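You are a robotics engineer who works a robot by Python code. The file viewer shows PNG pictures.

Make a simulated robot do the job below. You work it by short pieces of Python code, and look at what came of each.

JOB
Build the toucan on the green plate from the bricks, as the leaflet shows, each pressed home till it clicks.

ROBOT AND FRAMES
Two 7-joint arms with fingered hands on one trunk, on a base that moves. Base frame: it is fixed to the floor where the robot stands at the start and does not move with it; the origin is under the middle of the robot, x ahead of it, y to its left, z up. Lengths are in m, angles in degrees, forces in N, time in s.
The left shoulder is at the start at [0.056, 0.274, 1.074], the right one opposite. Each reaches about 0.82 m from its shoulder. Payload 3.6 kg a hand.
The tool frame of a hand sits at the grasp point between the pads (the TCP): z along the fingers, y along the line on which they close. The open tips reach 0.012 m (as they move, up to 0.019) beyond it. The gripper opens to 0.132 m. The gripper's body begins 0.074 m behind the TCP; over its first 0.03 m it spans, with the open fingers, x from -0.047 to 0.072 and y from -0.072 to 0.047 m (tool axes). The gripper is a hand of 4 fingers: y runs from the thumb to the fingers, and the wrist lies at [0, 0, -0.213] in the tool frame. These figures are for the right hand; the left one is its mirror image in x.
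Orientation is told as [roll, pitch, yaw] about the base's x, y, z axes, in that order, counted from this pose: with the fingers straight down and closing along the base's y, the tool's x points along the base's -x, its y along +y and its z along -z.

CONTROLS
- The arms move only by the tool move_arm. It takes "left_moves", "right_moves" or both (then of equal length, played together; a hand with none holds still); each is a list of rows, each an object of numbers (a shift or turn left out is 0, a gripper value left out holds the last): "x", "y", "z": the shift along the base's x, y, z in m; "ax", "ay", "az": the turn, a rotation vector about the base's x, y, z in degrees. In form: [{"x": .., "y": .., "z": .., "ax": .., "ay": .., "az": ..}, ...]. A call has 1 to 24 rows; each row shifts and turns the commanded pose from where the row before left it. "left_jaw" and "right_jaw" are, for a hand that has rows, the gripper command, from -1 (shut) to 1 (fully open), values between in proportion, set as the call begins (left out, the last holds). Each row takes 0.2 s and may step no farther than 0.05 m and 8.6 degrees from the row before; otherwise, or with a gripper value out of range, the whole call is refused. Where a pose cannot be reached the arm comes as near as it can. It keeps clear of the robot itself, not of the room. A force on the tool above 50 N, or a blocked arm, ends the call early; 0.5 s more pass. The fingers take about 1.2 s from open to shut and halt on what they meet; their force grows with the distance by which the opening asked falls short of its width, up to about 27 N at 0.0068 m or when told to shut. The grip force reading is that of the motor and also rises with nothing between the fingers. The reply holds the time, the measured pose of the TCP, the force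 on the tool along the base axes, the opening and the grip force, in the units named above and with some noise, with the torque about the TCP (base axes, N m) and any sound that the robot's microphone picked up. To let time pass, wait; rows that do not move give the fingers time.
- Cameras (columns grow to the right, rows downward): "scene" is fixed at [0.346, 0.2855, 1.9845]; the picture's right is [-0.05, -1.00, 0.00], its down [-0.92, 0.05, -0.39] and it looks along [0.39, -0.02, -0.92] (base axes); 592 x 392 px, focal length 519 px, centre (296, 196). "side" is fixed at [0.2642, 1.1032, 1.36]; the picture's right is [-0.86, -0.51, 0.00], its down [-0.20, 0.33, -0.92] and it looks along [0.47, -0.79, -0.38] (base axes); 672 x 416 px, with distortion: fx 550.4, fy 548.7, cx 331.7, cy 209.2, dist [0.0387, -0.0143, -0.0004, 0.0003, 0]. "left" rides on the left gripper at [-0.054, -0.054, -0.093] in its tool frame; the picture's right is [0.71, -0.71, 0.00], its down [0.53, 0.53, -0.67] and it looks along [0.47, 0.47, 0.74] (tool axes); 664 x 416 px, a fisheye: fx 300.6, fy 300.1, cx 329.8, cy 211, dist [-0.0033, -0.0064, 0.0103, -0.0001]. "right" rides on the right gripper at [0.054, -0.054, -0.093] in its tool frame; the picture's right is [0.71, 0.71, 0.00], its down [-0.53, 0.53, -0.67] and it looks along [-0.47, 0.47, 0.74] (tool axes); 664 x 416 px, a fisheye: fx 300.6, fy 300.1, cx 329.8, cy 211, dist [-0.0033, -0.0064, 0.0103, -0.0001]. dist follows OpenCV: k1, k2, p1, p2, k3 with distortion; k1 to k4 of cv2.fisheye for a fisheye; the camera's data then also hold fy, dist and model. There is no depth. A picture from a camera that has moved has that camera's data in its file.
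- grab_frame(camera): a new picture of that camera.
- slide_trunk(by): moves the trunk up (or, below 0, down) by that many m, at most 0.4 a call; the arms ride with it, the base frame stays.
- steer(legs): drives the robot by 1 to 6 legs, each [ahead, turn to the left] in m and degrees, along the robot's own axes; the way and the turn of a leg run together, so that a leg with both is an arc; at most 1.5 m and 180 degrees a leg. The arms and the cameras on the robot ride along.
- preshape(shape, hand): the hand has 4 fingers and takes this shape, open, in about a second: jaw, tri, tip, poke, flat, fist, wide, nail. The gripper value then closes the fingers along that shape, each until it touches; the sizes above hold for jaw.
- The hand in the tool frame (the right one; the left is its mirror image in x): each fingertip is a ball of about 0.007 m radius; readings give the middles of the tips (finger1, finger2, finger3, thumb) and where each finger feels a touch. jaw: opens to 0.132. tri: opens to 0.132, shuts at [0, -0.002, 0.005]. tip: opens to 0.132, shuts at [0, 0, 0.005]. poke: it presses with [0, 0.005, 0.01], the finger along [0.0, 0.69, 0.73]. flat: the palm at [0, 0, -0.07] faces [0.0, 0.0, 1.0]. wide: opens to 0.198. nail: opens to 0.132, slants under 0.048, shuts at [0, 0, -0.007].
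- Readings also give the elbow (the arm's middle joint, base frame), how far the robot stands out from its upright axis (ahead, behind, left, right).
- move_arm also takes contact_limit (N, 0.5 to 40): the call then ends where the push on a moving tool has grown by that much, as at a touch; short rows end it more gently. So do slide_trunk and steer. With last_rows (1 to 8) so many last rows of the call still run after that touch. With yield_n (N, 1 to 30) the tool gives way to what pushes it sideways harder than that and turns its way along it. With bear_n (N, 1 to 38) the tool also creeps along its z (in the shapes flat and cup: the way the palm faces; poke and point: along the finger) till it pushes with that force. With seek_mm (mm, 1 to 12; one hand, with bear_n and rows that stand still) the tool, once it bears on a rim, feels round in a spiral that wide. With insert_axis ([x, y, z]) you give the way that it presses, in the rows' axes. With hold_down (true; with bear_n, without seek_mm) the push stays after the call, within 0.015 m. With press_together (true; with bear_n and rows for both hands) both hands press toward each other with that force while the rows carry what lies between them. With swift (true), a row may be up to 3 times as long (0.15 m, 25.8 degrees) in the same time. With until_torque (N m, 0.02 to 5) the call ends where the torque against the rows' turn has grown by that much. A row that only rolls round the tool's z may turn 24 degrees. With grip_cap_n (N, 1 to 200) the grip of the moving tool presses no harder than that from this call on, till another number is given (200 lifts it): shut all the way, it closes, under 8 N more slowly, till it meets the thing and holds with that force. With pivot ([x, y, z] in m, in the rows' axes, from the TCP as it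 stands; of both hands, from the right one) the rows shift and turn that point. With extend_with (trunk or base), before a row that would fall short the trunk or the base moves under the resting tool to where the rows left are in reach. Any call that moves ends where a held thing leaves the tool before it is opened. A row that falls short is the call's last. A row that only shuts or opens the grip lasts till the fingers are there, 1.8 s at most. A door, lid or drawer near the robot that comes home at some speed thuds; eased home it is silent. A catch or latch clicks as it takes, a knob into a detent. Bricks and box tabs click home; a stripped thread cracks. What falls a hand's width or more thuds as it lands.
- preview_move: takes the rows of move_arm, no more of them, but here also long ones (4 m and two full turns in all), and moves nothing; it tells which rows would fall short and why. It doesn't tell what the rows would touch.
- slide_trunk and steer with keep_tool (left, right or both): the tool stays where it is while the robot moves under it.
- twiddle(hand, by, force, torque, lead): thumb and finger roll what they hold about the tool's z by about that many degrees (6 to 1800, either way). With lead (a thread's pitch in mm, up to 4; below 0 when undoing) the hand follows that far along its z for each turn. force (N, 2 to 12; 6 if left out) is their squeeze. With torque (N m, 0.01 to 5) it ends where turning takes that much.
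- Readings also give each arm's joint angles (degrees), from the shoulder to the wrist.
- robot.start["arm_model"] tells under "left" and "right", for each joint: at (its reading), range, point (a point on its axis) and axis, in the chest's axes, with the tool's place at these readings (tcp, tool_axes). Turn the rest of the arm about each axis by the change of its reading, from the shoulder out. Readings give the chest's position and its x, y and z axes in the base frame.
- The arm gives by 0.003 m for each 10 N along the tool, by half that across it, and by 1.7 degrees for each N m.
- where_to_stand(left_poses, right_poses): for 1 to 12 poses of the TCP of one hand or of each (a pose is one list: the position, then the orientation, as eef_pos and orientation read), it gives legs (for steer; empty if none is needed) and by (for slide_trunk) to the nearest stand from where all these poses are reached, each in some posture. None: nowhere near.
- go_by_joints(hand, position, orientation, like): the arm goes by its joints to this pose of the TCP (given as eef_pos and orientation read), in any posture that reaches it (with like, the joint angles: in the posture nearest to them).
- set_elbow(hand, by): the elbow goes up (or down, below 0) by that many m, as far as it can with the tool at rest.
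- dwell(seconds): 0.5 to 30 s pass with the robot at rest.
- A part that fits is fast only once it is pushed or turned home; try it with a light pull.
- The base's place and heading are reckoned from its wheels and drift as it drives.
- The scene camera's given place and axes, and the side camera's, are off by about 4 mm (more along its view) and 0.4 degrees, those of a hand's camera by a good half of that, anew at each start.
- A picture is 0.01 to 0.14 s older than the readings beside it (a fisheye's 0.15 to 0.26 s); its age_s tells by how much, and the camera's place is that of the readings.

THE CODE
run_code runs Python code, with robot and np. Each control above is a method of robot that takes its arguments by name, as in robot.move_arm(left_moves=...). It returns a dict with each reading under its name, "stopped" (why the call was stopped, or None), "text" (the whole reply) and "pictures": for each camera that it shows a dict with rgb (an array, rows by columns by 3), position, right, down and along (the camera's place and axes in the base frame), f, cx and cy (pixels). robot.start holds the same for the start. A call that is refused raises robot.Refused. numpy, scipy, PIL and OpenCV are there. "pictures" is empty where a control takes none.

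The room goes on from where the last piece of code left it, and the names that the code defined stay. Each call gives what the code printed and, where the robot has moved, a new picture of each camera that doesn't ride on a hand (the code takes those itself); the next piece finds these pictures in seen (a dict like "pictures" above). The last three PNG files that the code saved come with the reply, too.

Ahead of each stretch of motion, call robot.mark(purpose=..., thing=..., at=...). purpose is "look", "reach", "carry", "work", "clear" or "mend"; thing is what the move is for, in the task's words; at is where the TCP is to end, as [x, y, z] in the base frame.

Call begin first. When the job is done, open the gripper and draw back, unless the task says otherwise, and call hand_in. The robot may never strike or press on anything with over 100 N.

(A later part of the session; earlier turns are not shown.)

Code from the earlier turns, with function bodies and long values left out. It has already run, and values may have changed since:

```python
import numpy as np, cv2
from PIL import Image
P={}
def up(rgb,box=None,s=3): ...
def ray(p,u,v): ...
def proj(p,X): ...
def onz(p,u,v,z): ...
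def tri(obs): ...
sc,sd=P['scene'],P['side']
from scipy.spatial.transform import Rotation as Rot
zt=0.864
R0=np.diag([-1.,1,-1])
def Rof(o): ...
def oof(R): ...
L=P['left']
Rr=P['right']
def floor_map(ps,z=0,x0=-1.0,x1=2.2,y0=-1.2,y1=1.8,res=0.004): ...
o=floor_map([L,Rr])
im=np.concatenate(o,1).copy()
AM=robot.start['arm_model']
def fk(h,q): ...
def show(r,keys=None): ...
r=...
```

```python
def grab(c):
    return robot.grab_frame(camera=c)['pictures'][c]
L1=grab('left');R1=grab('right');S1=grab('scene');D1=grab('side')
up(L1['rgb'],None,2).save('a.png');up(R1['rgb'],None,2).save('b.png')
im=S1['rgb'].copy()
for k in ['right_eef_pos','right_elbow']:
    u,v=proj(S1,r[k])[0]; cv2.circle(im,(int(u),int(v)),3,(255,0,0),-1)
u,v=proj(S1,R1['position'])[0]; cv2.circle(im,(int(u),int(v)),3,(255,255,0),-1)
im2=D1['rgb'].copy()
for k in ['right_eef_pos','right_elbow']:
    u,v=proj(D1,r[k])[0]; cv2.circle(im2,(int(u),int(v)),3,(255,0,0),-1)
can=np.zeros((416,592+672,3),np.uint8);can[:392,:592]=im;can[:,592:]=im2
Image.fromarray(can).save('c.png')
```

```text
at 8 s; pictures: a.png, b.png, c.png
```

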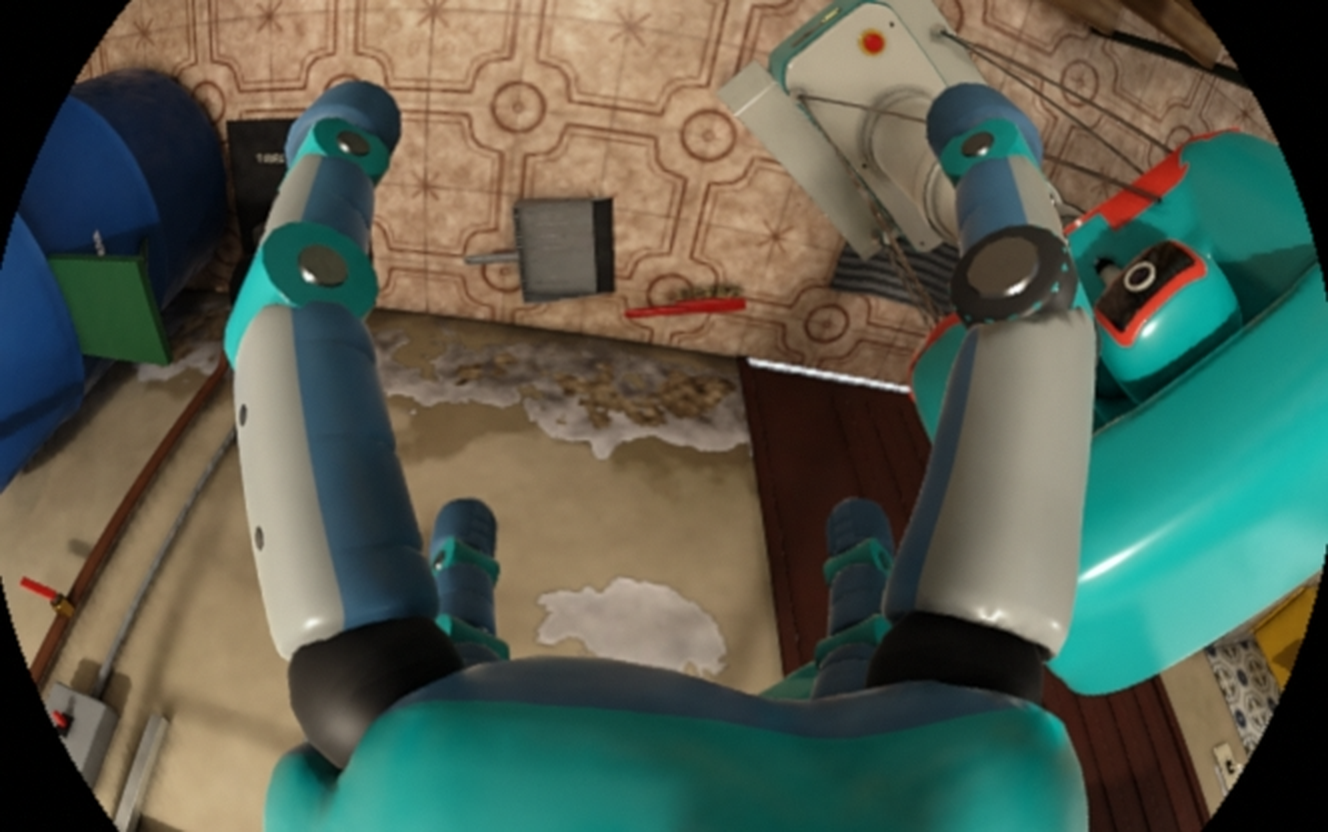

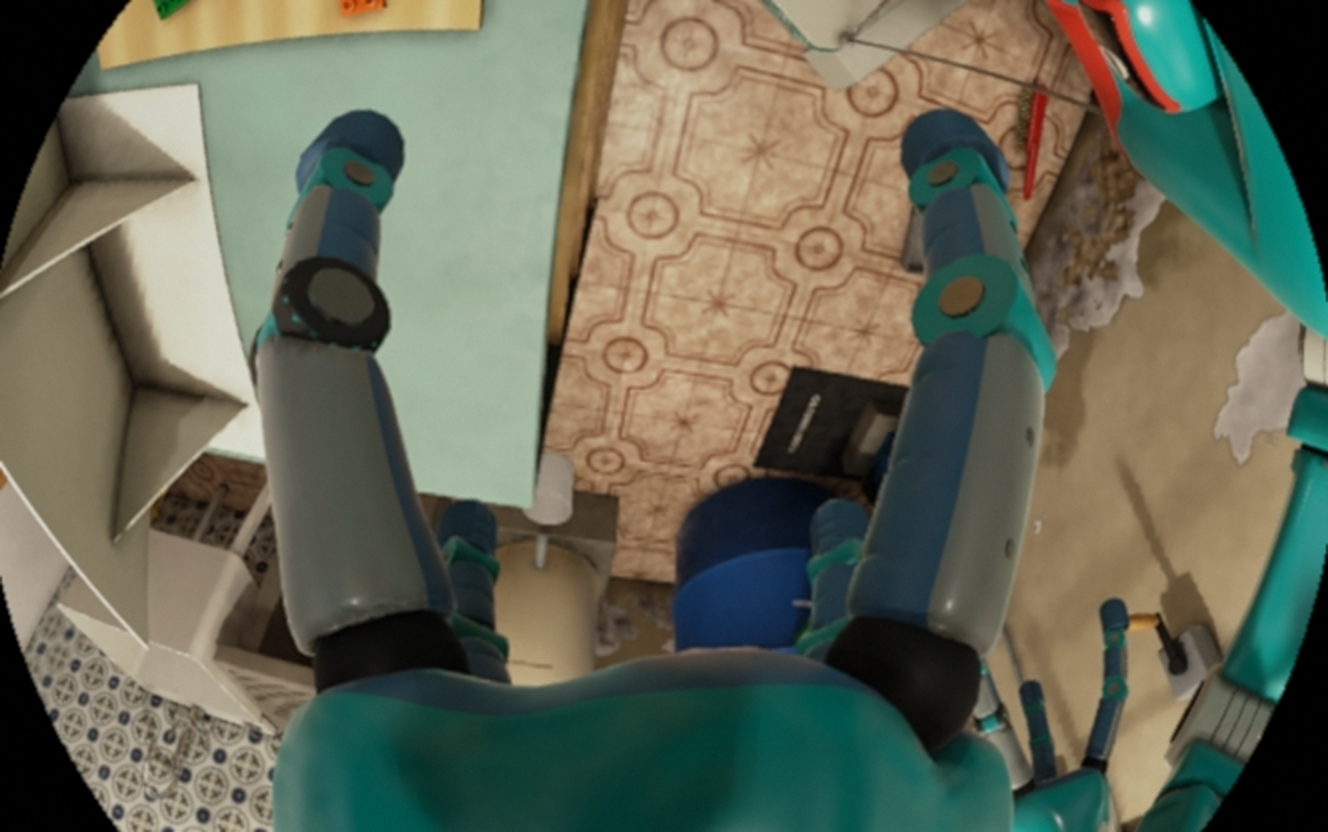

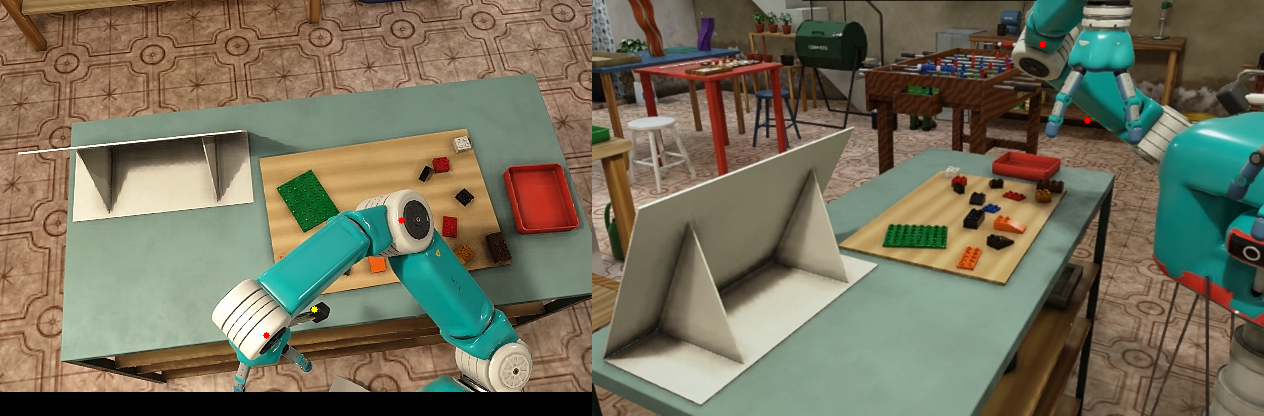

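```python
Rt=Rof(r['right_orientation']); pt=np.array(r['right_eef_pos'])
tips=np.array([pt+Rt@np.array(t) for t in r['right_fingertips']])
print(tips); print(proj(S1,tips)); print(proj(D1,tips))
print('corner',[onz(S1,339,376,z) for z in (0.05,0.1,0.15)])
# landmarks seen by the right camera
for n,uv,ref in [('board near-left',(479,30),(0.5765,0.3061)),('board far-left',(103,68),(0.9208,0.3431)),('stand base near right',(198,85),(0.8079,0.3609)),('table near-left',(531,507),(0.475,0.7657))]:
    X=onz(R1,uv[0]/2,uv[1]/2,0.867); print(n,X,X[:2]-ref)
for n,uv,ref in [('board near-left',(364,76),(0.5765,0.3061))]:
    X=onz(L,uv[0]/2,uv[1]/2,0.867); print('start L',n,X,X[:2]-ref)
for n,uv,ref in [('board near-left',(815,511),(0.5765,0.3061))]:
    X=onz(Rr,uv[0]/2,uv[1]/2,0.867); print('start R',n,X,X[:2]-ref)
up(S1['rgb'],(180,260,420,392),5).save('a.png')
up(D1['rgb'],(400,0,672,416),3).save('b.png')
```

```text
[[0.4232 0.2631 1.1713]
 [0.4007 0.3633 1.1707]
 [0.4994 0.3849 1.1715]
 [0.5234 0.2857 1.1712]]
[[308.447  359.6838]
 [241.8249 379.0498]
 [227.337  312.6185]
 [290.4227 294.2167]]
[[532.6696 118.3873]
 [532.9523 136.1369]
 [454.2905 129.6805]
 [461.1753 113.8871]]
corner [array([0.4692, 0.1274, 0.05  ]), array([0.466 , 0.1315, 0.1   ]), array([0.4628, 0.1356, 0.15  ])]
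board near-left [0.5853 0.3013 0.867 ] [ 0.0088 -0.0048]
board far-left [0.9277 0.3273 0.867 ] [ 0.0069 -0.0158]
stand base near right [0.8159 0.3474 0.867 ] [ 0.008  -0.0135]
table near-left [0.5009 0.7506 0.867 ] [ 0.0259 -0.0151]
start L board near-left [0.5805 0.3046 0.867 ] [ 0.004  -0.0015]
start R board near-left [0.5792 0.3006 0.867 ] [ 0.0027 -0.0055]
at 8 s; pictures: a.png, b.png
```

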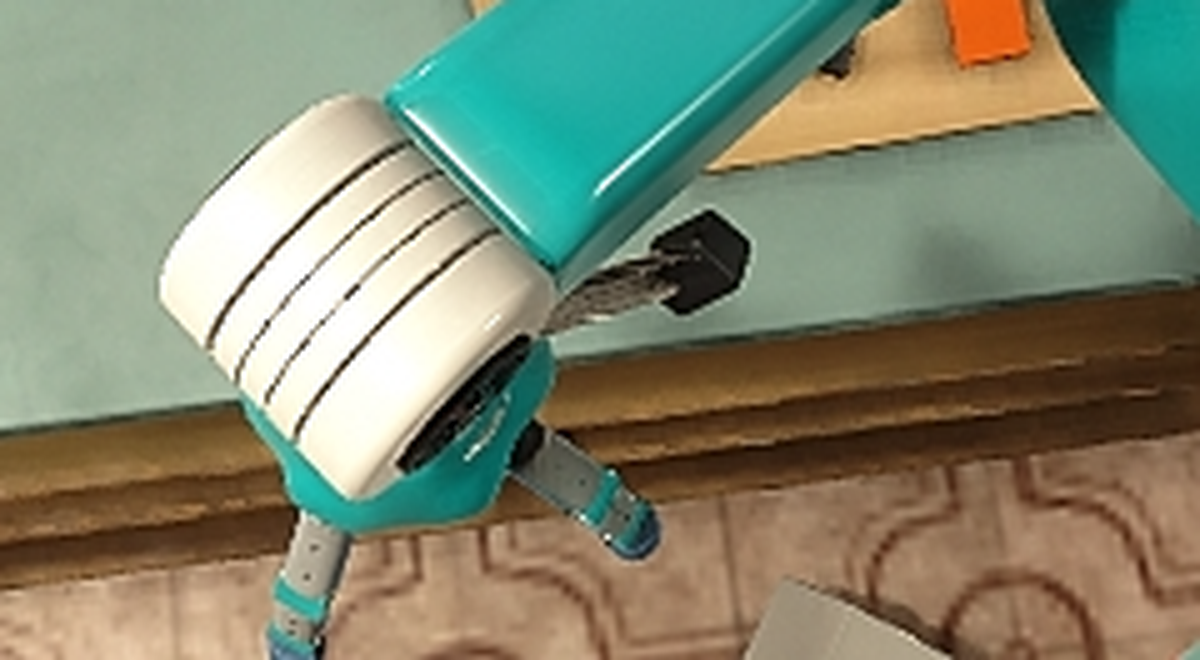

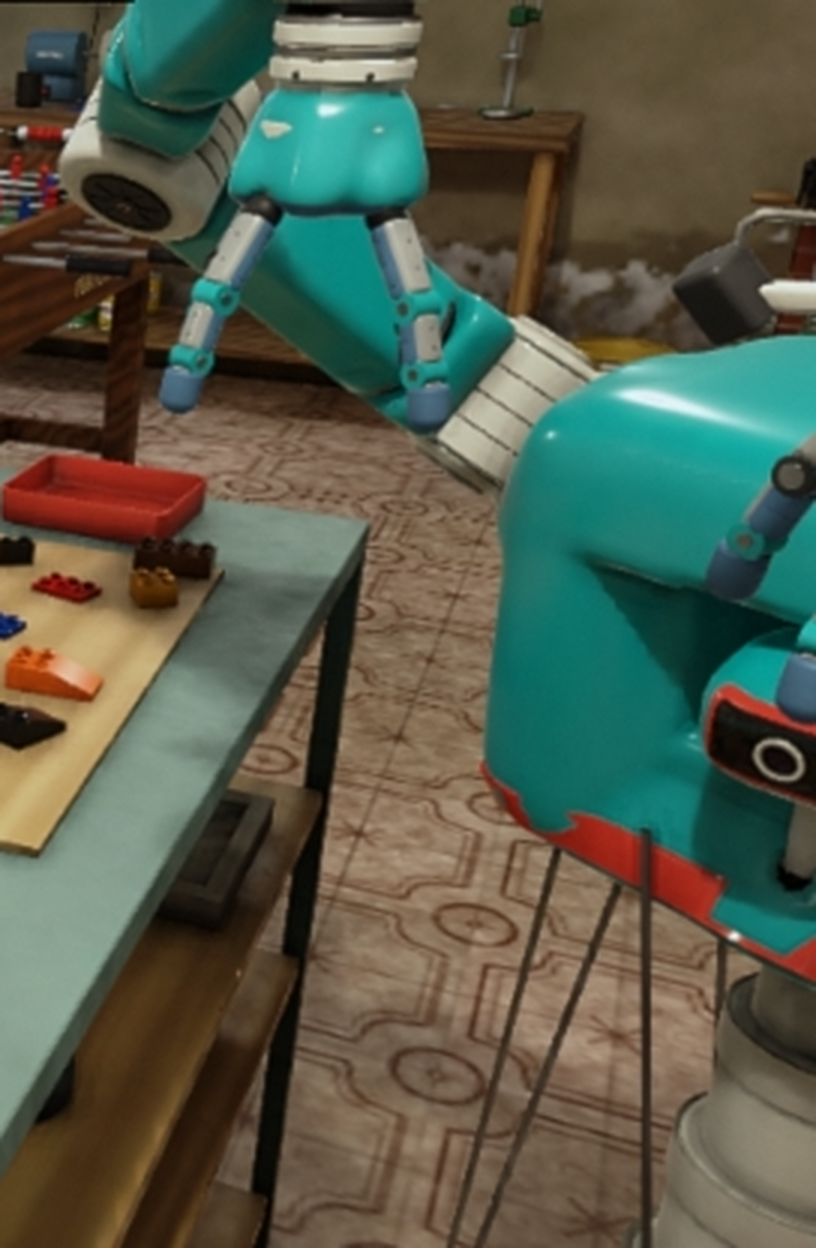

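```python
robot.mark(purpose='look',thing='leaflet',at=[1.02,0.57,1.2])
r=robot.slide_trunk(by=0.28)
show(r)
if not r['stopped']:
    r=robot.steer(legs=[[0,15],[0.45,20]])
    print(r['text'])
```

```text
time: 9.2
right_eef_pos: [0.4612, 0.3251, 1.1999]
right_orientation: [0.1, 0.0, 58.1]
right_ft_force: [0.3, -0.7, 0.8]
right_moment: [0.03, -0.02, -0.01]
right_width: 0.132
right_grasp_force: 0.1
right_shape: jaw
right_fingertips: [[0.0723, 0.0001, 0.0046], [-0.0009, 0.0722, 0.0052], [-0.0714, -0.0002, 0.0042], [0.0002, -0.073, 0.0045]]
right_joint angles: [122.3, 45.3, -63.1, 79.3, 121.3, -115.8, -18.0]
right_elbow: [0.6037, 0.1135, 1.2777]
the left forearm leant on something, up to 33 N
trunk travel left (down, up): [-0.347, 0.329]
robot x, y, heading: [0.1552, 0.0441, 58.2]
stands out: [0.499, 0.26, 0.481, 0.414]
chest position: [0.162, 0.0544, 1.0698]
chest axes: [[0.5281, 0.8467, -0.065], [-0.8485, 0.5292, -0.0001], [0.0343, 0.0551, 0.9979]]
stops so far: 2
stopped: the arm was blocked (left forearm on something outside, left, 1.35 m up); the commanded pose is now the measured one
at 9 s; pictures: scene, side
```

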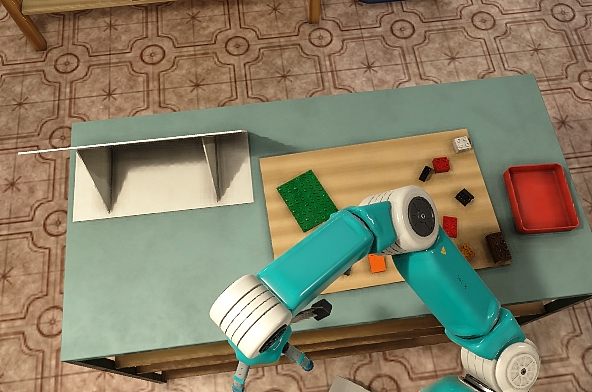

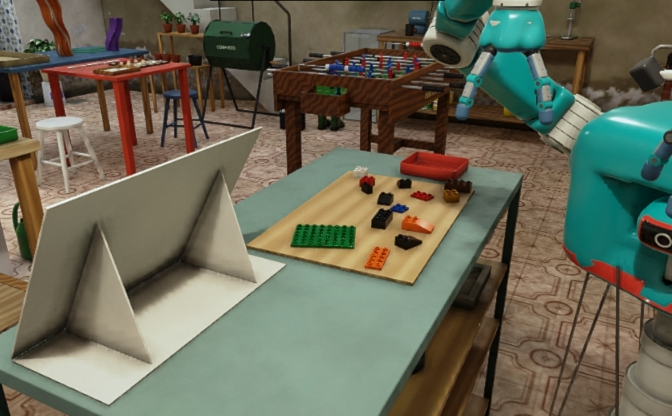

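```python
print(r['text'])
L2=grab('left');R2=grab('right')
up(L2['rgb'],None,2).save('a.png');up(R2['rgb'],(464,100,664,416),4).save('b.png')
def arm_pts(r,h):
    Rc=np.array(r['chest axes']).T; pc=np.array(r['chest position'])
    t,R,pts=fk(h,r[h+'_joint angles'])
    return np.array([pc+Rc@p for p in pts]+[pc+Rc@t])
print(arm_pts(r,'left'))
print(proj(R2,arm_pts(r,'left')))
```

```text
time: 9.2
left_eef_pos: [0.2119, 0.4988, 1.1768]
left_orientation: [0.1, 0.5, 58.0]
left_ft_force: [0.5, -0.4, -0.2]
left_moment: [0.01, -0.02, 0.01]
left_width: 0.132
left_grasp_force: 0.2
left_shape: jaw
left_fingertips: [[-0.0729, -0.0002, 0.0046], [-0.0007, 0.0727, 0.0052], [0.0736, 0.0, 0.0049], [0.0002, -0.0735, 0.0048]]
left_joint angles: [116.9, 57.6, -64.3, 86.5, -59.8, 115.5, -25.8]
left_elbow: [-0.0424, 0.501, 1.2572]
right_eef_pos: [0.4612, 0.3251, 1.1999]
right_orientation: [0.1, 0.0, 58.1]
right_ft_force: [0.3, -0.7, 0.8]
right_moment: [0.03, -0.02, -0.01]
right_width: 0.132
right_grasp_force: 0.1
right_shape: jaw
right_fingertips: [[0.0723, 0.0001, 0.0046], [-0.0009, 0.0722, 0.0052], [-0.0714, -0.0002, 0.0042], [0.0002, -0.073, 0.0045]]
right_joint angles: [122.3, 45.3, -63.1, 79.3, 121.3, -115.8, -18.0]
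right_elbow: [0.6037, 0.1135, 1.2777]
the left forearm leant on something, up to 33 N
trunk travel left (down, up): [-0.347, 0.329]
robot x, y, heading: [0.1552, 0.0441, 58.2]
stands out: [0.499, 0.26, 0.481, 0.414]
chest position: [0.162, 0.0544, 1.0698]
chest axes: [[0.5281, 0.8467, -0.065], [-0.8485, 0.5292, -0.0001], [0.0343, 0.0551, 0.9979]]
stops so far: 2
stopped: the arm was blocked (left forearm on something outside, left, 1.35 m up); the commanded pose is now the measured one
[[-0.0101  0.184   1.0699]
 [-0.05    0.2322  1.0967]
 [-0.0559  0.3143  1.1413]
 [-0.0433  0.5014  1.2568]
 [ 0.0362  0.5182  1.3092]
 [ 0.2123  0.4992  1.3926]
 [ 0.2121  0.499   1.3376]
 [ 0.2112  0.4983  1.1798]]
[[685.9186 127.4339]
 [687.5608 172.5044]
 [673.88   234.2782]
 [619.0239 367.6265]
 [598.7693 413.1695]
 [544.0151 517.7575]
 [536.2737 468.7949]
 [505.9582 338.527 ]]
at 9 s; pictures: a.png, b.png
```

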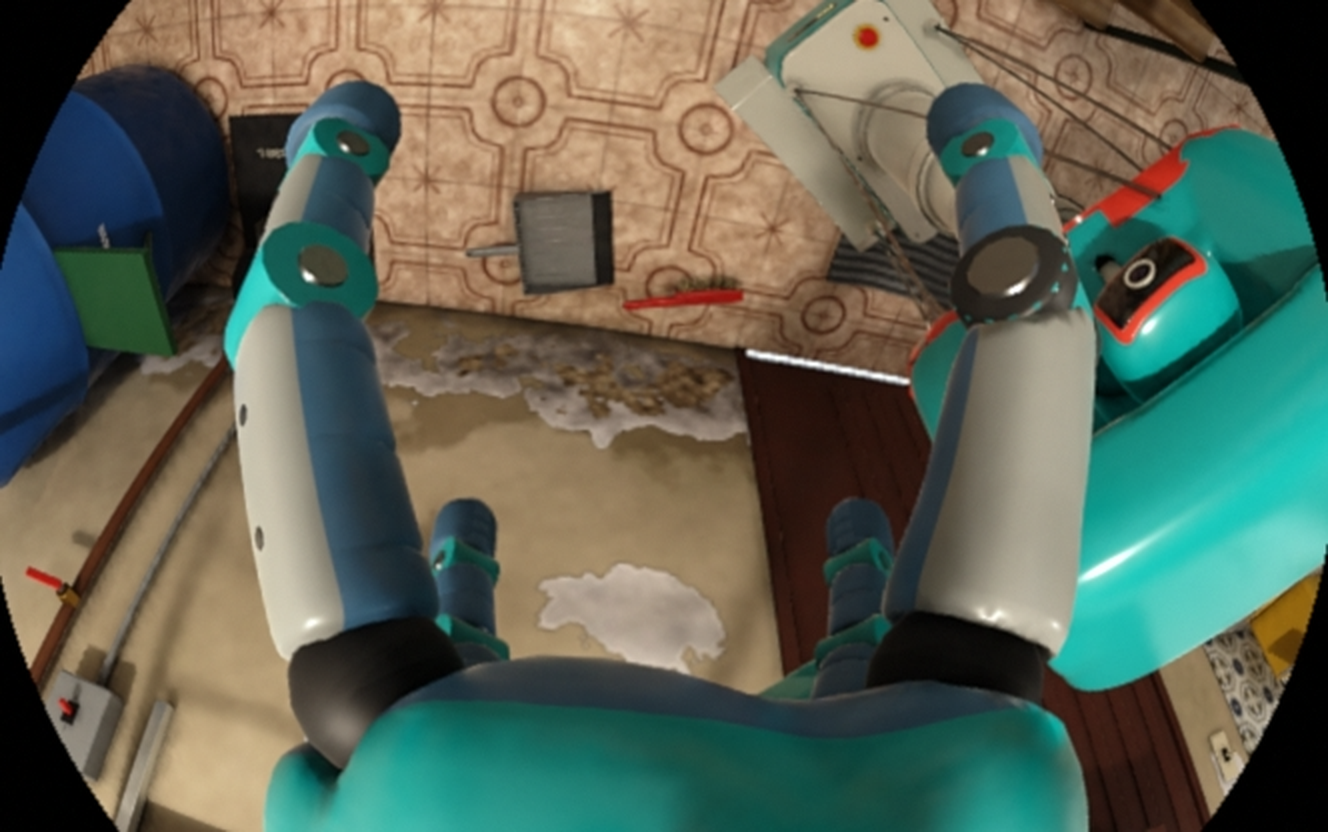

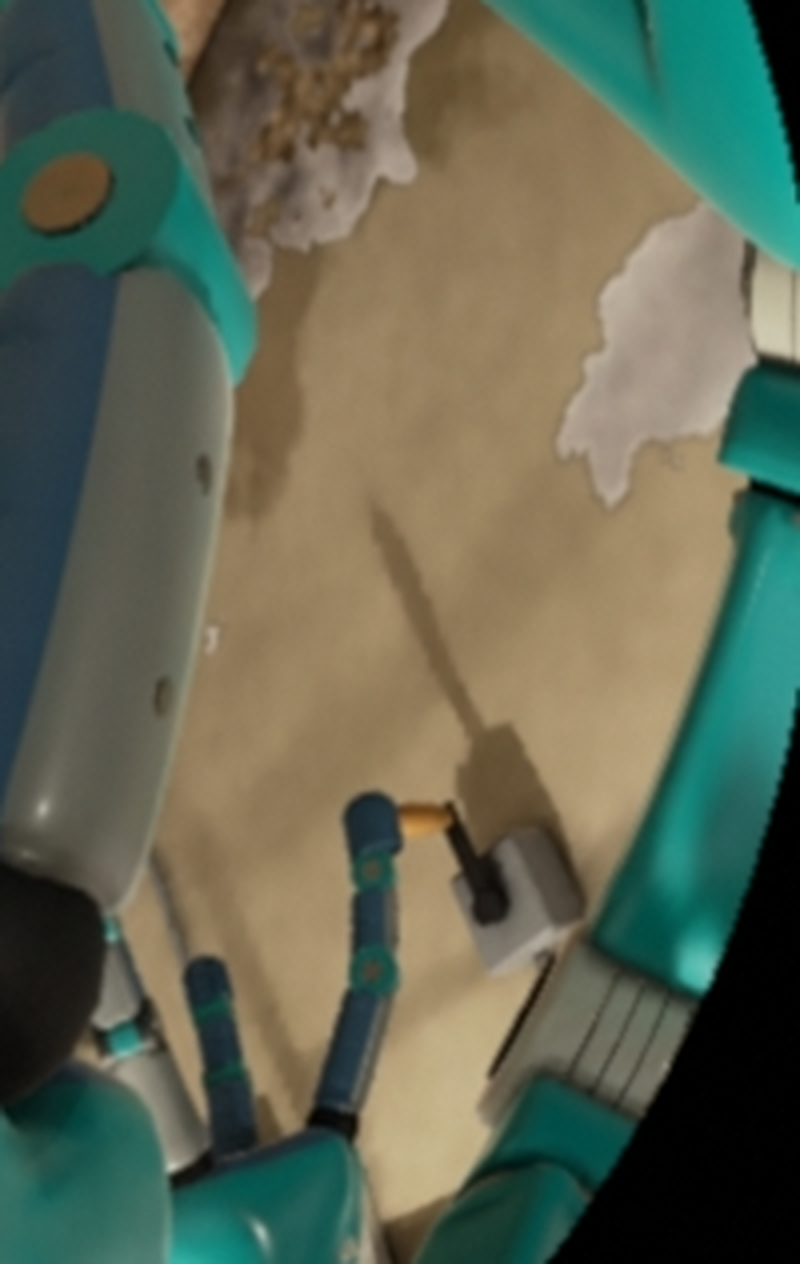

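```python
def rows_between(p0,R0_,p1,R1_,n=None,step=0.04,ang=7.5,ease=True):
    dp=np.array(p1,float)-np.array(p0,float); rv=np.degrees(Rot.from_matrix(R1_@R0_.T).as_rotvec())
    if n is None:
        n=int(max(1,np.ceil(max(np.linalg.norm(dp)/step,np.linalg.norm(rv)/ang))))
        if ease and n>=3: n+=1
    w=np.ones(n)
    if ease and n>=4: w[0]=w[-1]=0.5
    w/=w.sum()
    return [dict(x=float(dp[0]*k),y=float(dp[1]*k),z=float(dp[2]*k),ax=float(rv[0]*k),ay=float(rv[1]*k),az=float(rv[2]*k)) for k in w]
def pose(r,h='right'): return np.array(r[h+'_eef_pos']),Rof(r[h+'_orientation'])
def Rcam(az,tilt):
    # right hand: camera looks toward azimuth az; fingers tilted from straight down toward az by tilt
    Ry=Rof([0,0,az-45]); a=np.radians(az)
    axis=np.array([np.sin(a),-np.cos(a),0])
    return Rot.from_rotvec(axis*np.radians(tilt)).as_matrix()@Ry
robot.mark(purpose='mend',thing='left forearm off the obstacle',at=[0.212,0.499,1.147])
r=robot.slide_trunk(by=-0.03)
print(r['text'])
p0,R_0=pose(r)
Rl=Rcam(135,60); print(Rl[:,2])
rows=rows_between(p0,R_0,[0.48,0.28,1.17],Rl)
print(robot.preview_move(right_moves=rows)['text'])
```

```text
time: 10.3
left_eef_pos: [0.2121, 0.4985, 1.1461]
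left_orientation: [0.1, 0.5, 58.0]
left_ft_force: [0.4, -0.3, -0.1]
left_moment: [0.0, 0.0, 0.03]
left_width: 0.132
left_grasp_force: 0.0
left_shape: jaw
left_fingertips: [[-0.0729, -0.0002, 0.0046], [-0.0007, 0.0727, 0.0052], [0.0736, 0.0, 0.0049], [0.0002, -0.0735, 0.0048]]
left_joint angles: [117.8, 58.5, -64.5, 87.9, -59.4, 115.0, -25.1]
left_elbow: [-0.0446, 0.5055, 1.2276]
right_eef_pos: [0.4611, 0.3262, 1.171]
right_orientation: [0.1, 0.1, 58.1]
right_ft_force: [0.5, -0.7, 0.1]
right_moment: [0.01, -0.05, 0.0]
right_width: 0.132
right_grasp_force: 0.0
right_shape: jaw
right_fingertips: [[0.0723, 0.0001, 0.0046], [-0.0009, 0.0722, 0.0052], [-0.0714, -0.0002, 0.0042], [0.0002, -0.073, 0.0045]]
right_joint angles: [123.6, 46.2, -64.0, 80.7, 122.1, -114.9, -17.4]
right_elbow: [0.6092, 0.1153, 1.2501]
trunk travel left (down, up): [-0.317, 0.359]
robot x, y, heading: [0.1552, 0.0441, 58.2]
stands out: [0.499, 0.261, 0.483, 0.416]
chest position: [0.1639, 0.0567, 1.0401]
chest axes: [[0.5274, 0.8456, -0.0829], [-0.8485, 0.5292, 0.0], [0.0438, 0.0703, 0.9966]]
stops so far: 2
[-0.6124  0.6124 -0.5   ]
every row is in reach
right fingertips at the last pose, as now bent (base frame): [[0.459, 0.227, 1.124], [0.423, 0.263, 1.212], [0.495, 0.335, 1.212], [0.532, 0.299, 1.124]]
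at 10 s; pictures: scene, side
```

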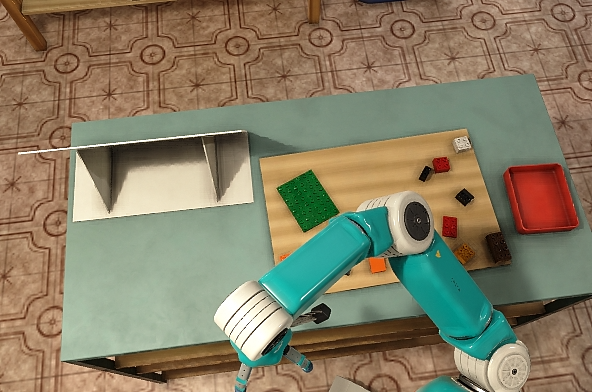

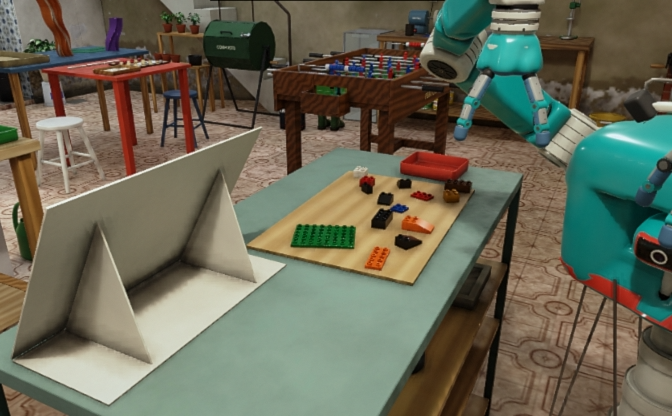

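```python
robot.mark(purpose='look',thing='obstacle above the left arm',at=[0.48,0.28,1.17])
Rl=Rcam(135,64)
rows=rows_between(p0,R_0,[0.48,0.28,1.17],Rl)
r=robot.move_arm(right_moves=rows)
show(r)
R3=grab('right'); up(R3['rgb'],None,2).rotate(180).save('a.png')
```

```text
time: 13.6
right_eef_pos: [0.4801, 0.2792, 1.1708]
right_orientation: [55.5, -39.2, 68.3]
right_ft_force: [0.7, -0.3, 0.3]
right_moment: [-0.07, -0.02, -0.01]
right_width: 0.132
right_grasp_force: 0.1
right_shape: jaw
right_fingertips: [[0.0723, 0.0001, 0.0046], [-0.0009, 0.0722, 0.0052], [-0.0714, -0.0002, 0.0042], [0.0002, -0.073, 0.0045]]
right_joint angles: [77.4, 85.7, -28.6, 120.6, 135.3, -54.0, -59.2]
right_elbow: [0.7246, -0.0868, 1.1238]
right joints allow a turn about the tool's z of: [250.0, -130.0]
trunk travel left (down, up): [-0.317, 0.359]
robot x, y, heading: [0.1552, 0.0441, 58.2]
stands out: [0.5, 0.258, 0.483, 0.621]
chest position: [0.1639, 0.0571, 1.0386]
chest axes: [[0.5274, 0.8454, -0.0841], [-0.8484, 0.5293, 0.0], [0.0445, 0.0714, 0.9965]]
stops so far: 2
at 14 s; pictures: scene, side, a.png
```

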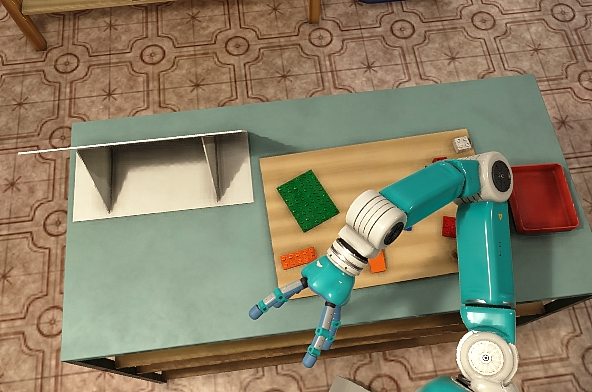

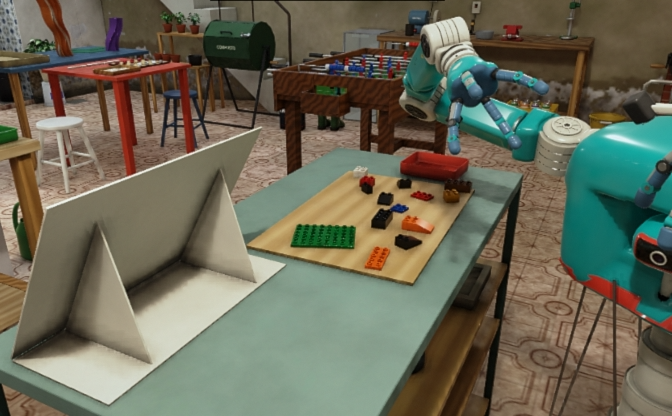

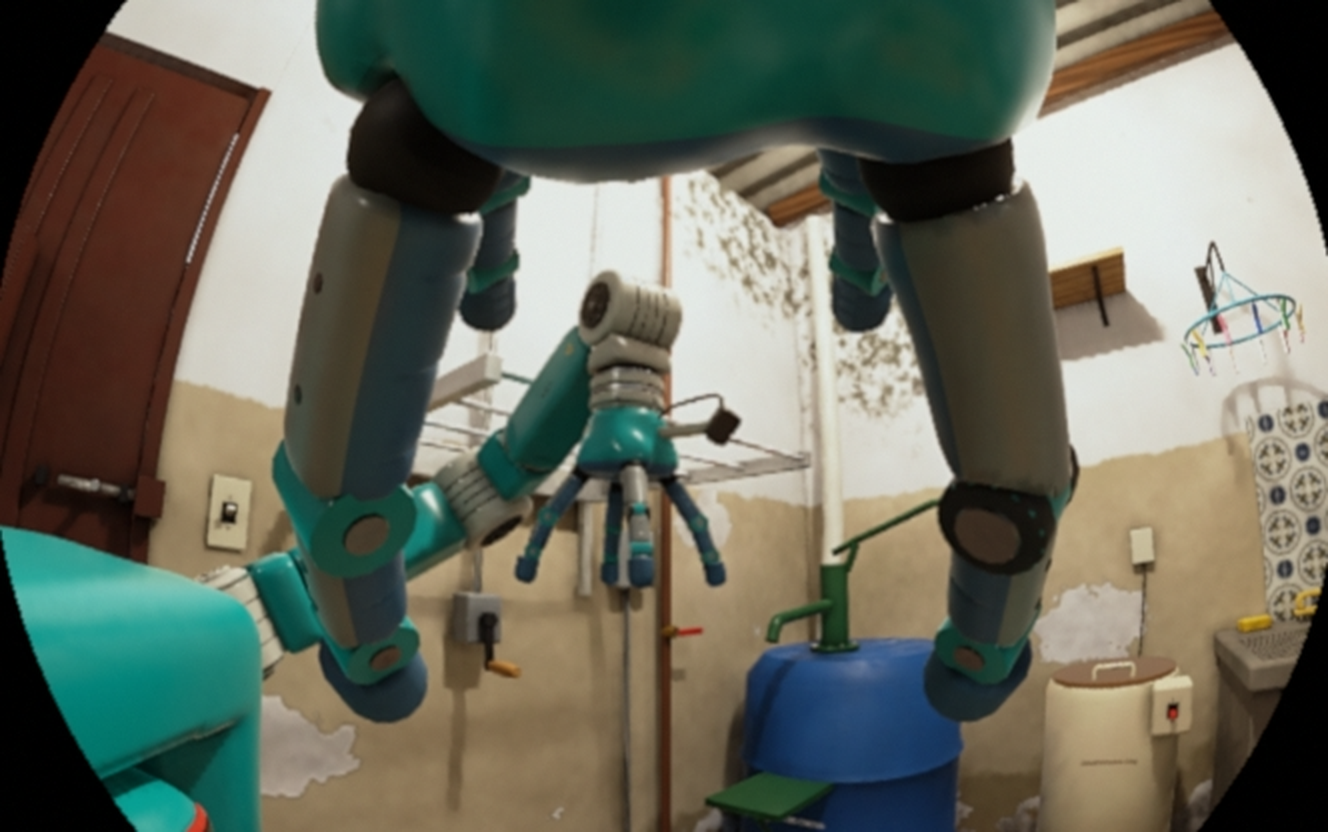

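```python
def unrot(u,v): return 664-u/2-0.5,416-v/2-0.5
for n,uv in [('near corner',(495,372)),('far corner',(808,460)),('near bar back',(430,400)),('far bar back',(700,480))]:
    print(n,[onz(R3,*unrot(*uv),z) for z in (1.34,1.37,1.40)])
print(arm_pts(r,'left'))
up(R3['rgb'][::-1,::-1].copy(),(190,130,430,300),5).save('a.png')
```

```text
near corner [array([0.0523, 0.4673, 1.34  ]), array([-0.0253,  0.5087,  1.37  ]), array([-0.1029,  0.5501,  1.4   ])]
far corner [array([0.0218, 1.0966, 1.34  ]), array([-0.0604,  1.2337,  1.37  ]), array([-0.1426,  1.3709,  1.4   ])]
near bar back [array([-0.0916,  0.458 ,  1.34  ]), array([-0.1911,  0.4979,  1.37  ]), array([-0.2906,  0.5379,  1.4   ])]
far bar back [array([-0.2491,  1.1142,  1.34  ]), array([-0.3725,  1.254 ,  1.37  ]), array([-0.496 ,  1.3938,  1.4   ])]
[[-0.0081  0.1868  1.0384]
 [-0.0478  0.2352  1.0651]
 [-0.0545  0.3172  1.1096]
 [-0.0438  0.5045  1.225 ]
 [ 0.036   0.5204  1.2773]
 [ 0.2123  0.4994  1.3599]
 [ 0.212   0.4992  1.3049]
 [ 0.2112  0.4983  1.147 ]]
at 14 s; pictures: a.png
```

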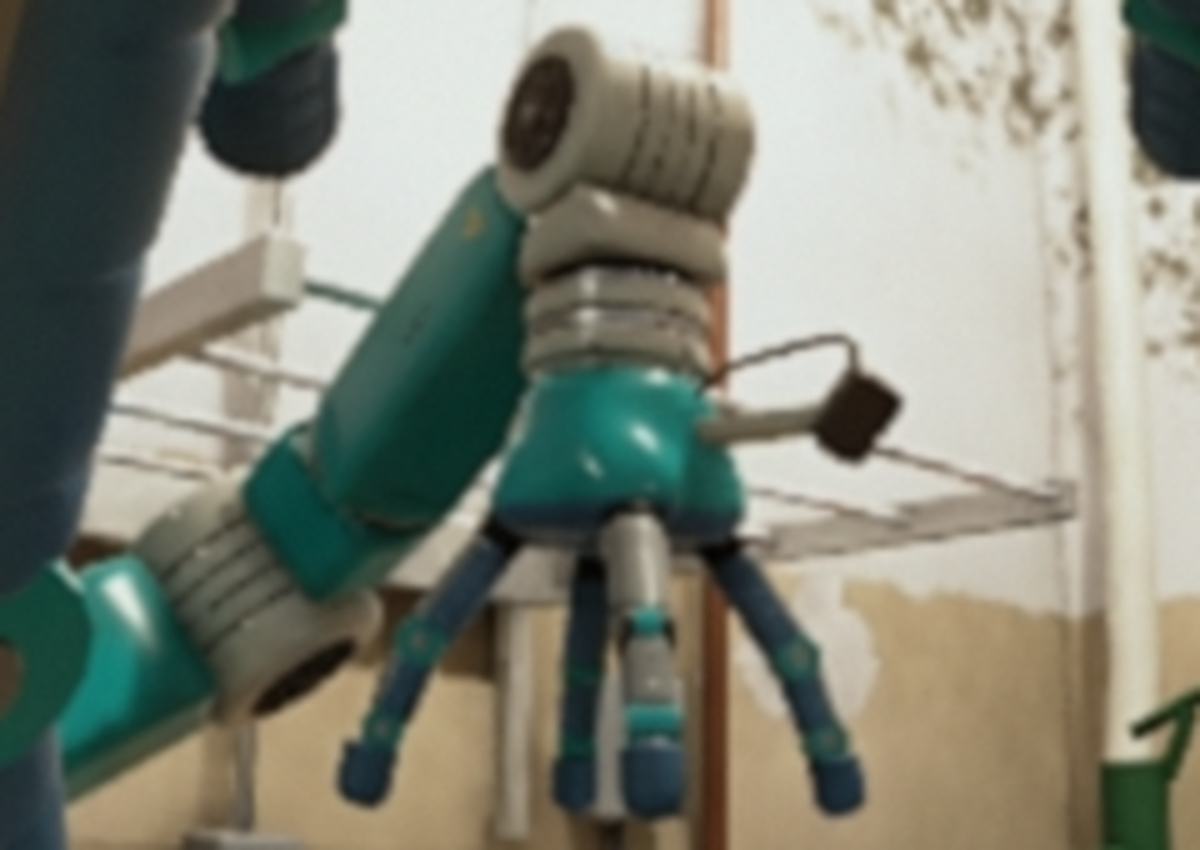

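```python
robot.mark(purpose='mend',thing='left arm down, clear of the clothes rack',at=[0.19,0.50,0.72])
pl,Rl0=pose(r,'left')
rows=rows_between(pl,Rl0,[0.19,0.50,0.72],Rl0,step=0.045)
pv=robot.preview_move(left_moves=rows)['text']; print(pv)
if pv.startswith('every'):
    r=robot.move_arm(left_moves=rows)
    print(r['text']); print(arm_pts(r,'left'))
```

```text
every row is in reach
left fingertips at the last pose, as now bent (base frame): [[0.228, 0.562, 0.717], [0.127, 0.539, 0.717], [0.15, 0.438, 0.718], [0.251, 0.461, 0.717]]
time: 17.0
left_eef_pos: [0.1891, 0.5021, 0.7223]
left_orientation: [0.2, 0.5, 58.0]
left_ft_force: [-0.6, -1.2, -0.5]
left_moment: [0.0, 0.03, 0.01]
left_width: 0.132
left_grasp_force: 0.1
left_shape: jaw
left_fingertips: [[-0.0729, -0.0002, 0.0046], [-0.0007, 0.0727, 0.0052], [0.0736, 0.0, 0.0049], [0.0002, -0.0735, 0.0048]]
left_joint angles: [80.6, 57.7, -91.2, 114.0, -99.0, 68.7, -15.7]
left_elbow: [-0.072, 0.5519, 1.0465]
right_eef_pos: [0.4802, 0.2792, 1.1708]
right_orientation: [55.5, -39.2, 68.2]
right_ft_force: [0.1, 0.3, -0.3]
right_moment: [0.02, -0.05, 0.02]
right_width: 0.132
right_grasp_force: 0.2
right_shape: jaw
right_fingertips: [[0.0723, 0.0001, 0.0046], [-0.0009, 0.0722, 0.0052], [-0.0714, -0.0002, 0.0042], [0.0002, -0.073, 0.0045]]
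right_joint angles: [77.1, 85.7, -28.6, 120.7, 135.3, -53.8, -59.3]
right_elbow: [0.7251, -0.0858, 1.1238]
left joints allow a turn about the tool's z of: [150.0, -190.0]
trunk travel left (down, up): [-0.317, 0.359]
robot x, y, heading: [0.1552, 0.0441, 58.2]
stands out: [0.49, 0.25, 0.534, 0.621]
chest position: [0.1647, 0.0576, 1.041]
chest axes: [[0.5277, 0.8453, -0.0833], [-0.8483, 0.5295, 0.0], [0.0441, 0.0707, 0.9965]]
stops so far: 2
[[-0.0073  0.1873  1.0408]
 [-0.0496  0.2386  1.0552]
 [-0.0644  0.331   1.0563]
 [-0.0727  0.5509  1.0472]
 [ 0.0161  0.5546  1.009 ]
 [ 0.1907  0.5029  0.937 ]
 [ 0.1904  0.5027  0.8821]
 [ 0.1895  0.502   0.7242]]
at 17 s; pictures: scene, side
```

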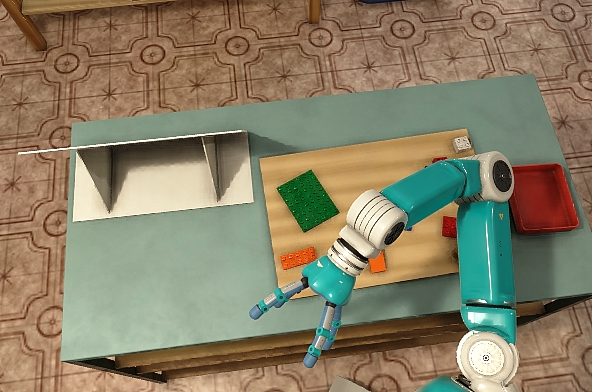

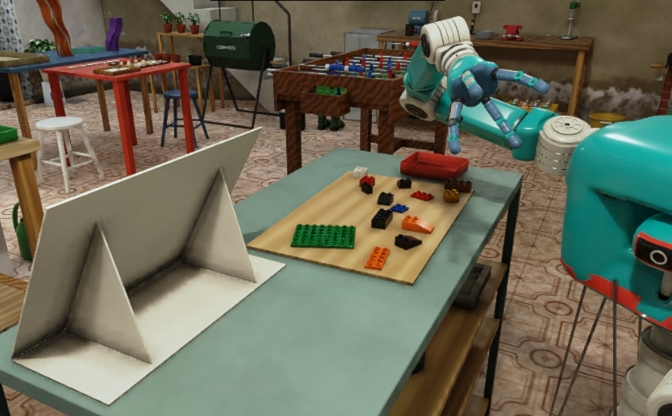

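```python
r=robot.set_elbow(hand='left',by=-0.2)
print(r['stopped'],r['left_elbow'],r['left_joint angles'])
if r['left_elbow'][2]<0.92:
    robot.mark(purpose='look',thing='leaflet',at=[1.0,0.56,1.15])
    r=robot.slide_trunk(by=0.26)
    print(r['text']);print(arm_pts(r,'left'))
    if not r['stopped']:
        r=robot.steer(legs=[[0,7],[0.25,28]])
        print(r['text']);print(arm_pts(r,'left'));print(arm_pts(r,'right'))
```

```text
None [-0.0811, 0.4778, 0.8469] [39.3, 37.1, -34.7, 113.0, -125.2, 112.2, -32.4]
time: 22.6
left_eef_pos: [0.1889, 0.4998, 0.9817]
left_orientation: [0.2, 0.6, 58.0]
left_ft_force: [0.1, 0.5, 0.0]
left_moment: [-0.01, -0.02, -0.01]
left_width: 0.132
left_grasp_force: 0.0
left_shape: jaw
left_fingertips: [[-0.0729, -0.0002, 0.0046], [-0.0007, 0.0727, 0.0052], [0.0736, 0.0, 0.0049], [0.0002, -0.0735, 0.0048]]
left_joint angles: [49.7, 47.5, -55.3, 109.6, -112.2, 94.8, -25.3]
left_elbow: [-0.0999, 0.506, 1.1853]
right_eef_pos: [0.4802, 0.2786, 1.4303]
right_orientation: [55.5, -39.2, 68.2]
right_ft_force: [-1.0, -0.6, 0.6]
right_moment: [0.03, 0.0, 0.01]
right_width: 0.132
right_grasp_force: 0.1
right_shape: jaw
right_fingertips: [[0.0723, 0.0001, 0.0046], [-0.0009, 0.0722, 0.0052], [-0.0714, -0.0002, 0.0042], [0.0002, -0.073, 0.0045]]
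right_joint angles: [63.5, 61.9, -7.5, 116.9, 115.6, -73.7, -46.5]
right_elbow: [0.7206, -0.0145, 1.3028]
trunk travel left (down, up): [-0.577, 0.099]
robot x, y, heading: [0.1552, 0.0441, 58.2]
stands out: [0.488, 0.259, 0.53, 0.587]
chest position: [0.1546, 0.0435, 1.2994]
chest axes: [[0.5297, 0.8482, -0.0034], [-0.8482, 0.5297, 0.0], [0.0018, 0.0029, 1.0]]
stops so far: 2
[[-0.0174  0.1732  1.3007]
 [-0.0652  0.2212  1.3075]
 [-0.0839  0.3055  1.2714]
 [-0.0992  0.5078  1.1856]
 [-0.0039  0.5236  1.1818]
 [ 0.1899  0.5005  1.1973]
 [ 0.1897  0.5003  1.1424]
 [ 0.1889  0.4996  0.9845]]
time: 25.6
left_eef_pos: [-0.008, 0.6863, 0.9842]
left_orientation: [0.1, 0.4, 91.8]
left_ft_force: [0.0, -0.4, -1.2]
left_moment: [-0.01, -0.04, 0.02]
left_width: 0.132
left_grasp_force: 0.1
left_shape: jaw
left_fingertips: [[-0.0729, -0.0002, 0.0046], [-0.0007, 0.0727, 0.0052], [0.0736, 0.0, 0.0049], [0.0002, -0.0735, 0.0048]]
left_joint angles: [49.7, 47.5, -55.3, 109.5, -112.2, 94.8, -25.3]
left_elbow: [-0.2532, 0.5321, 1.1885]
right_eef_pos: [0.3562, 0.6634, 1.4315]
right_orientation: [55.3, -39.3, 102.3]
right_ft_force: [0.0, 0.3, -1.1]
right_moment: [0.04, 0.0, 0.02]
right_width: 0.132
right_grasp_force: 0.0
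right_shape: jaw
right_fingertips: [[0.0723, 0.0001, 0.0046], [-0.0009, 0.0722, 0.0052], [-0.0714, -0.0002, 0.0042], [0.0002, -0.073, 0.0045]]
right_joint angles: [63.7, 61.9, -7.5, 116.7, 115.7, -73.9, -46.6]
right_elbow: [0.7187, 0.5548, 1.3061]
trunk travel left (down, up): [-0.576, 0.099]
robot x, y, heading: [0.2188, 0.2872, 91.9]
stands out: [0.488, 0.257, 0.531, 0.587]
chest position: [0.2189, 0.288, 1.2993]
chest axes: [[-0.0334, 0.9994, -0.0029], [-0.9994, -0.0334, -0.0001], [-0.0002, 0.0029, 1.0]]
stops so far: 2
[[ 0.0038  0.2997  1.3006]
 [-0.0626  0.3129  1.3074]
 [-0.1252  0.3725  1.2713]
 [-0.2507  0.5318  1.1855]
 [-0.1805  0.5982  1.1818]
 [-0.0069  0.6875  1.1972]
 [-0.007   0.6872  1.1423]
 [-0.0073  0.6861  0.9844]]
[[0.4327 0.3141 1.3007]
 [0.4968 0.3342 1.3113]
 [0.5664 0.3962 1.3025]
 [0.7184 0.5557 1.3049]
 [0.673  0.5944 1.3809]
 [0.5451 0.6256 1.5259]
 [0.4967 0.6352 1.5017]
 [0.3576 0.6631 1.4323]]
at 26 s; pictures: scene, side
```

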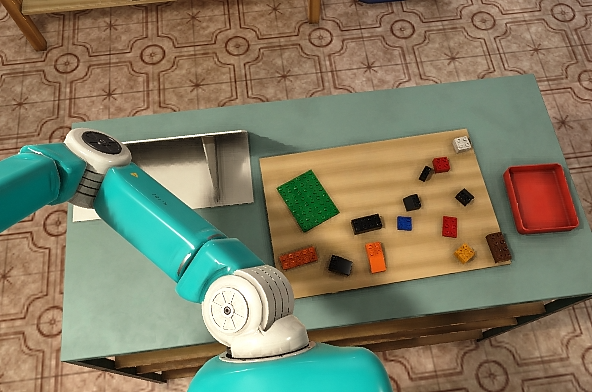

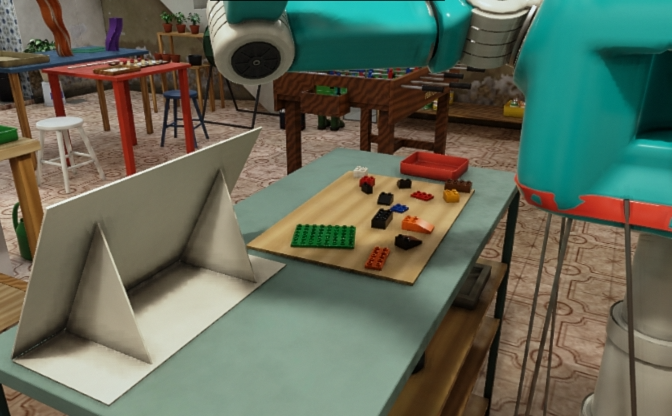

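```python
from scipy.spatial.transform import Slerp
def path_rows(p0,R0_,ctrl,R1_,step=0.045,ang=7.5,nmin=1,rot_span=(0,1)):
    """Bezier path from p0 through control points ctrl (last one is the end), turning on the way."""
    C=np.array([p0]+list(ctrl),float)
    def bez(t):
        Q=C.copy()
        while len(Q)>1: Q=Q[:-1]*(1-t)+Q[1:]*t
        return Q[0]
    ts=np.linspace(0,1,300); Pp=np.array([bez(t) for t in ts])
    s=np.r_[0,np.cumsum(np.linalg.norm(np.diff(Pp,axis=0),axis=1))]; Ltot=s[-1]
    rv=np.degrees(Rot.from_matrix(R1_@R0_.T).as_rotvec()) if not isinstance(R1_,tuple) else np.array(R1_,float)
    A=np.linalg.norm(rv)/(rot_span[1]-rot_span[0])
    n=int(max(nmin,np.ceil(max(Ltot/step,A/ang))))
    w=np.ones(n)
    if n>=3: w=np.r_[0.5,np.ones(n-1),0.5]
    u=np.r_[0,np.cumsum(w)]/w.sum()
    pts=np.array([[np.interp(k*Ltot,s,Pp[:,j]) for j in range(3)] for k in u]) if Ltot>1e-9 else np.array([C[0]]*len(u))
    ur=np.clip((u-rot_span[0])/(rot_span[1]-rot_span[0]),0,1)
    rows=[]
    for i in range(len(u)-1):
        d=pts[i+1]-pts[i]; a=rv*(ur[i+1]-ur[i])
        rows.append(dict(x=float(d[0]),y=float(d[1]),z=float(d[2]),ax=float(a[0]),ay=float(a[1]),az=float(a[2])))
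    return rows
p0,R_0=pose(r)
tgt=[0.99,0.55,1.16]
rows=path_rows(p0,R_0,[[0.7,0.58,1.36],[0.99,0.55,1.30],tgt],Rcam(184,10),rot_span=(0,0.8))
pv=robot.preview_move(right_moves=rows)['text']; print(len(rows),pv)
if pv.startswith('every'):
    robot.mark(purpose='look',thing='leaflet',at=tgt)
    r=robot.move_arm(right_moves=rows); show(r); print(r['left_elbow'])
    V1=grab('right'); up(V1['rgb'][::-1,::-1].copy(),None,2).save('a.png')
```

```text
18 right hand would fall short: row 16, 17 (row 16: joint 6, 7 at its end (1 is at the shoulder); short by 0.02 m and 1.0 degrees; another posture of the arm reaches the last pose; with extend_with the robot looks for a place from which the rows are in reach)
right fingertips at the last pose, as now bent (base frame): [[1.044, 0.504, 1.145], [0.944, 0.497, 1.163], [0.937, 0.599, 1.163], [1.037, 0.607, 1.145]]
at 26 s; pictures: scene, side
```

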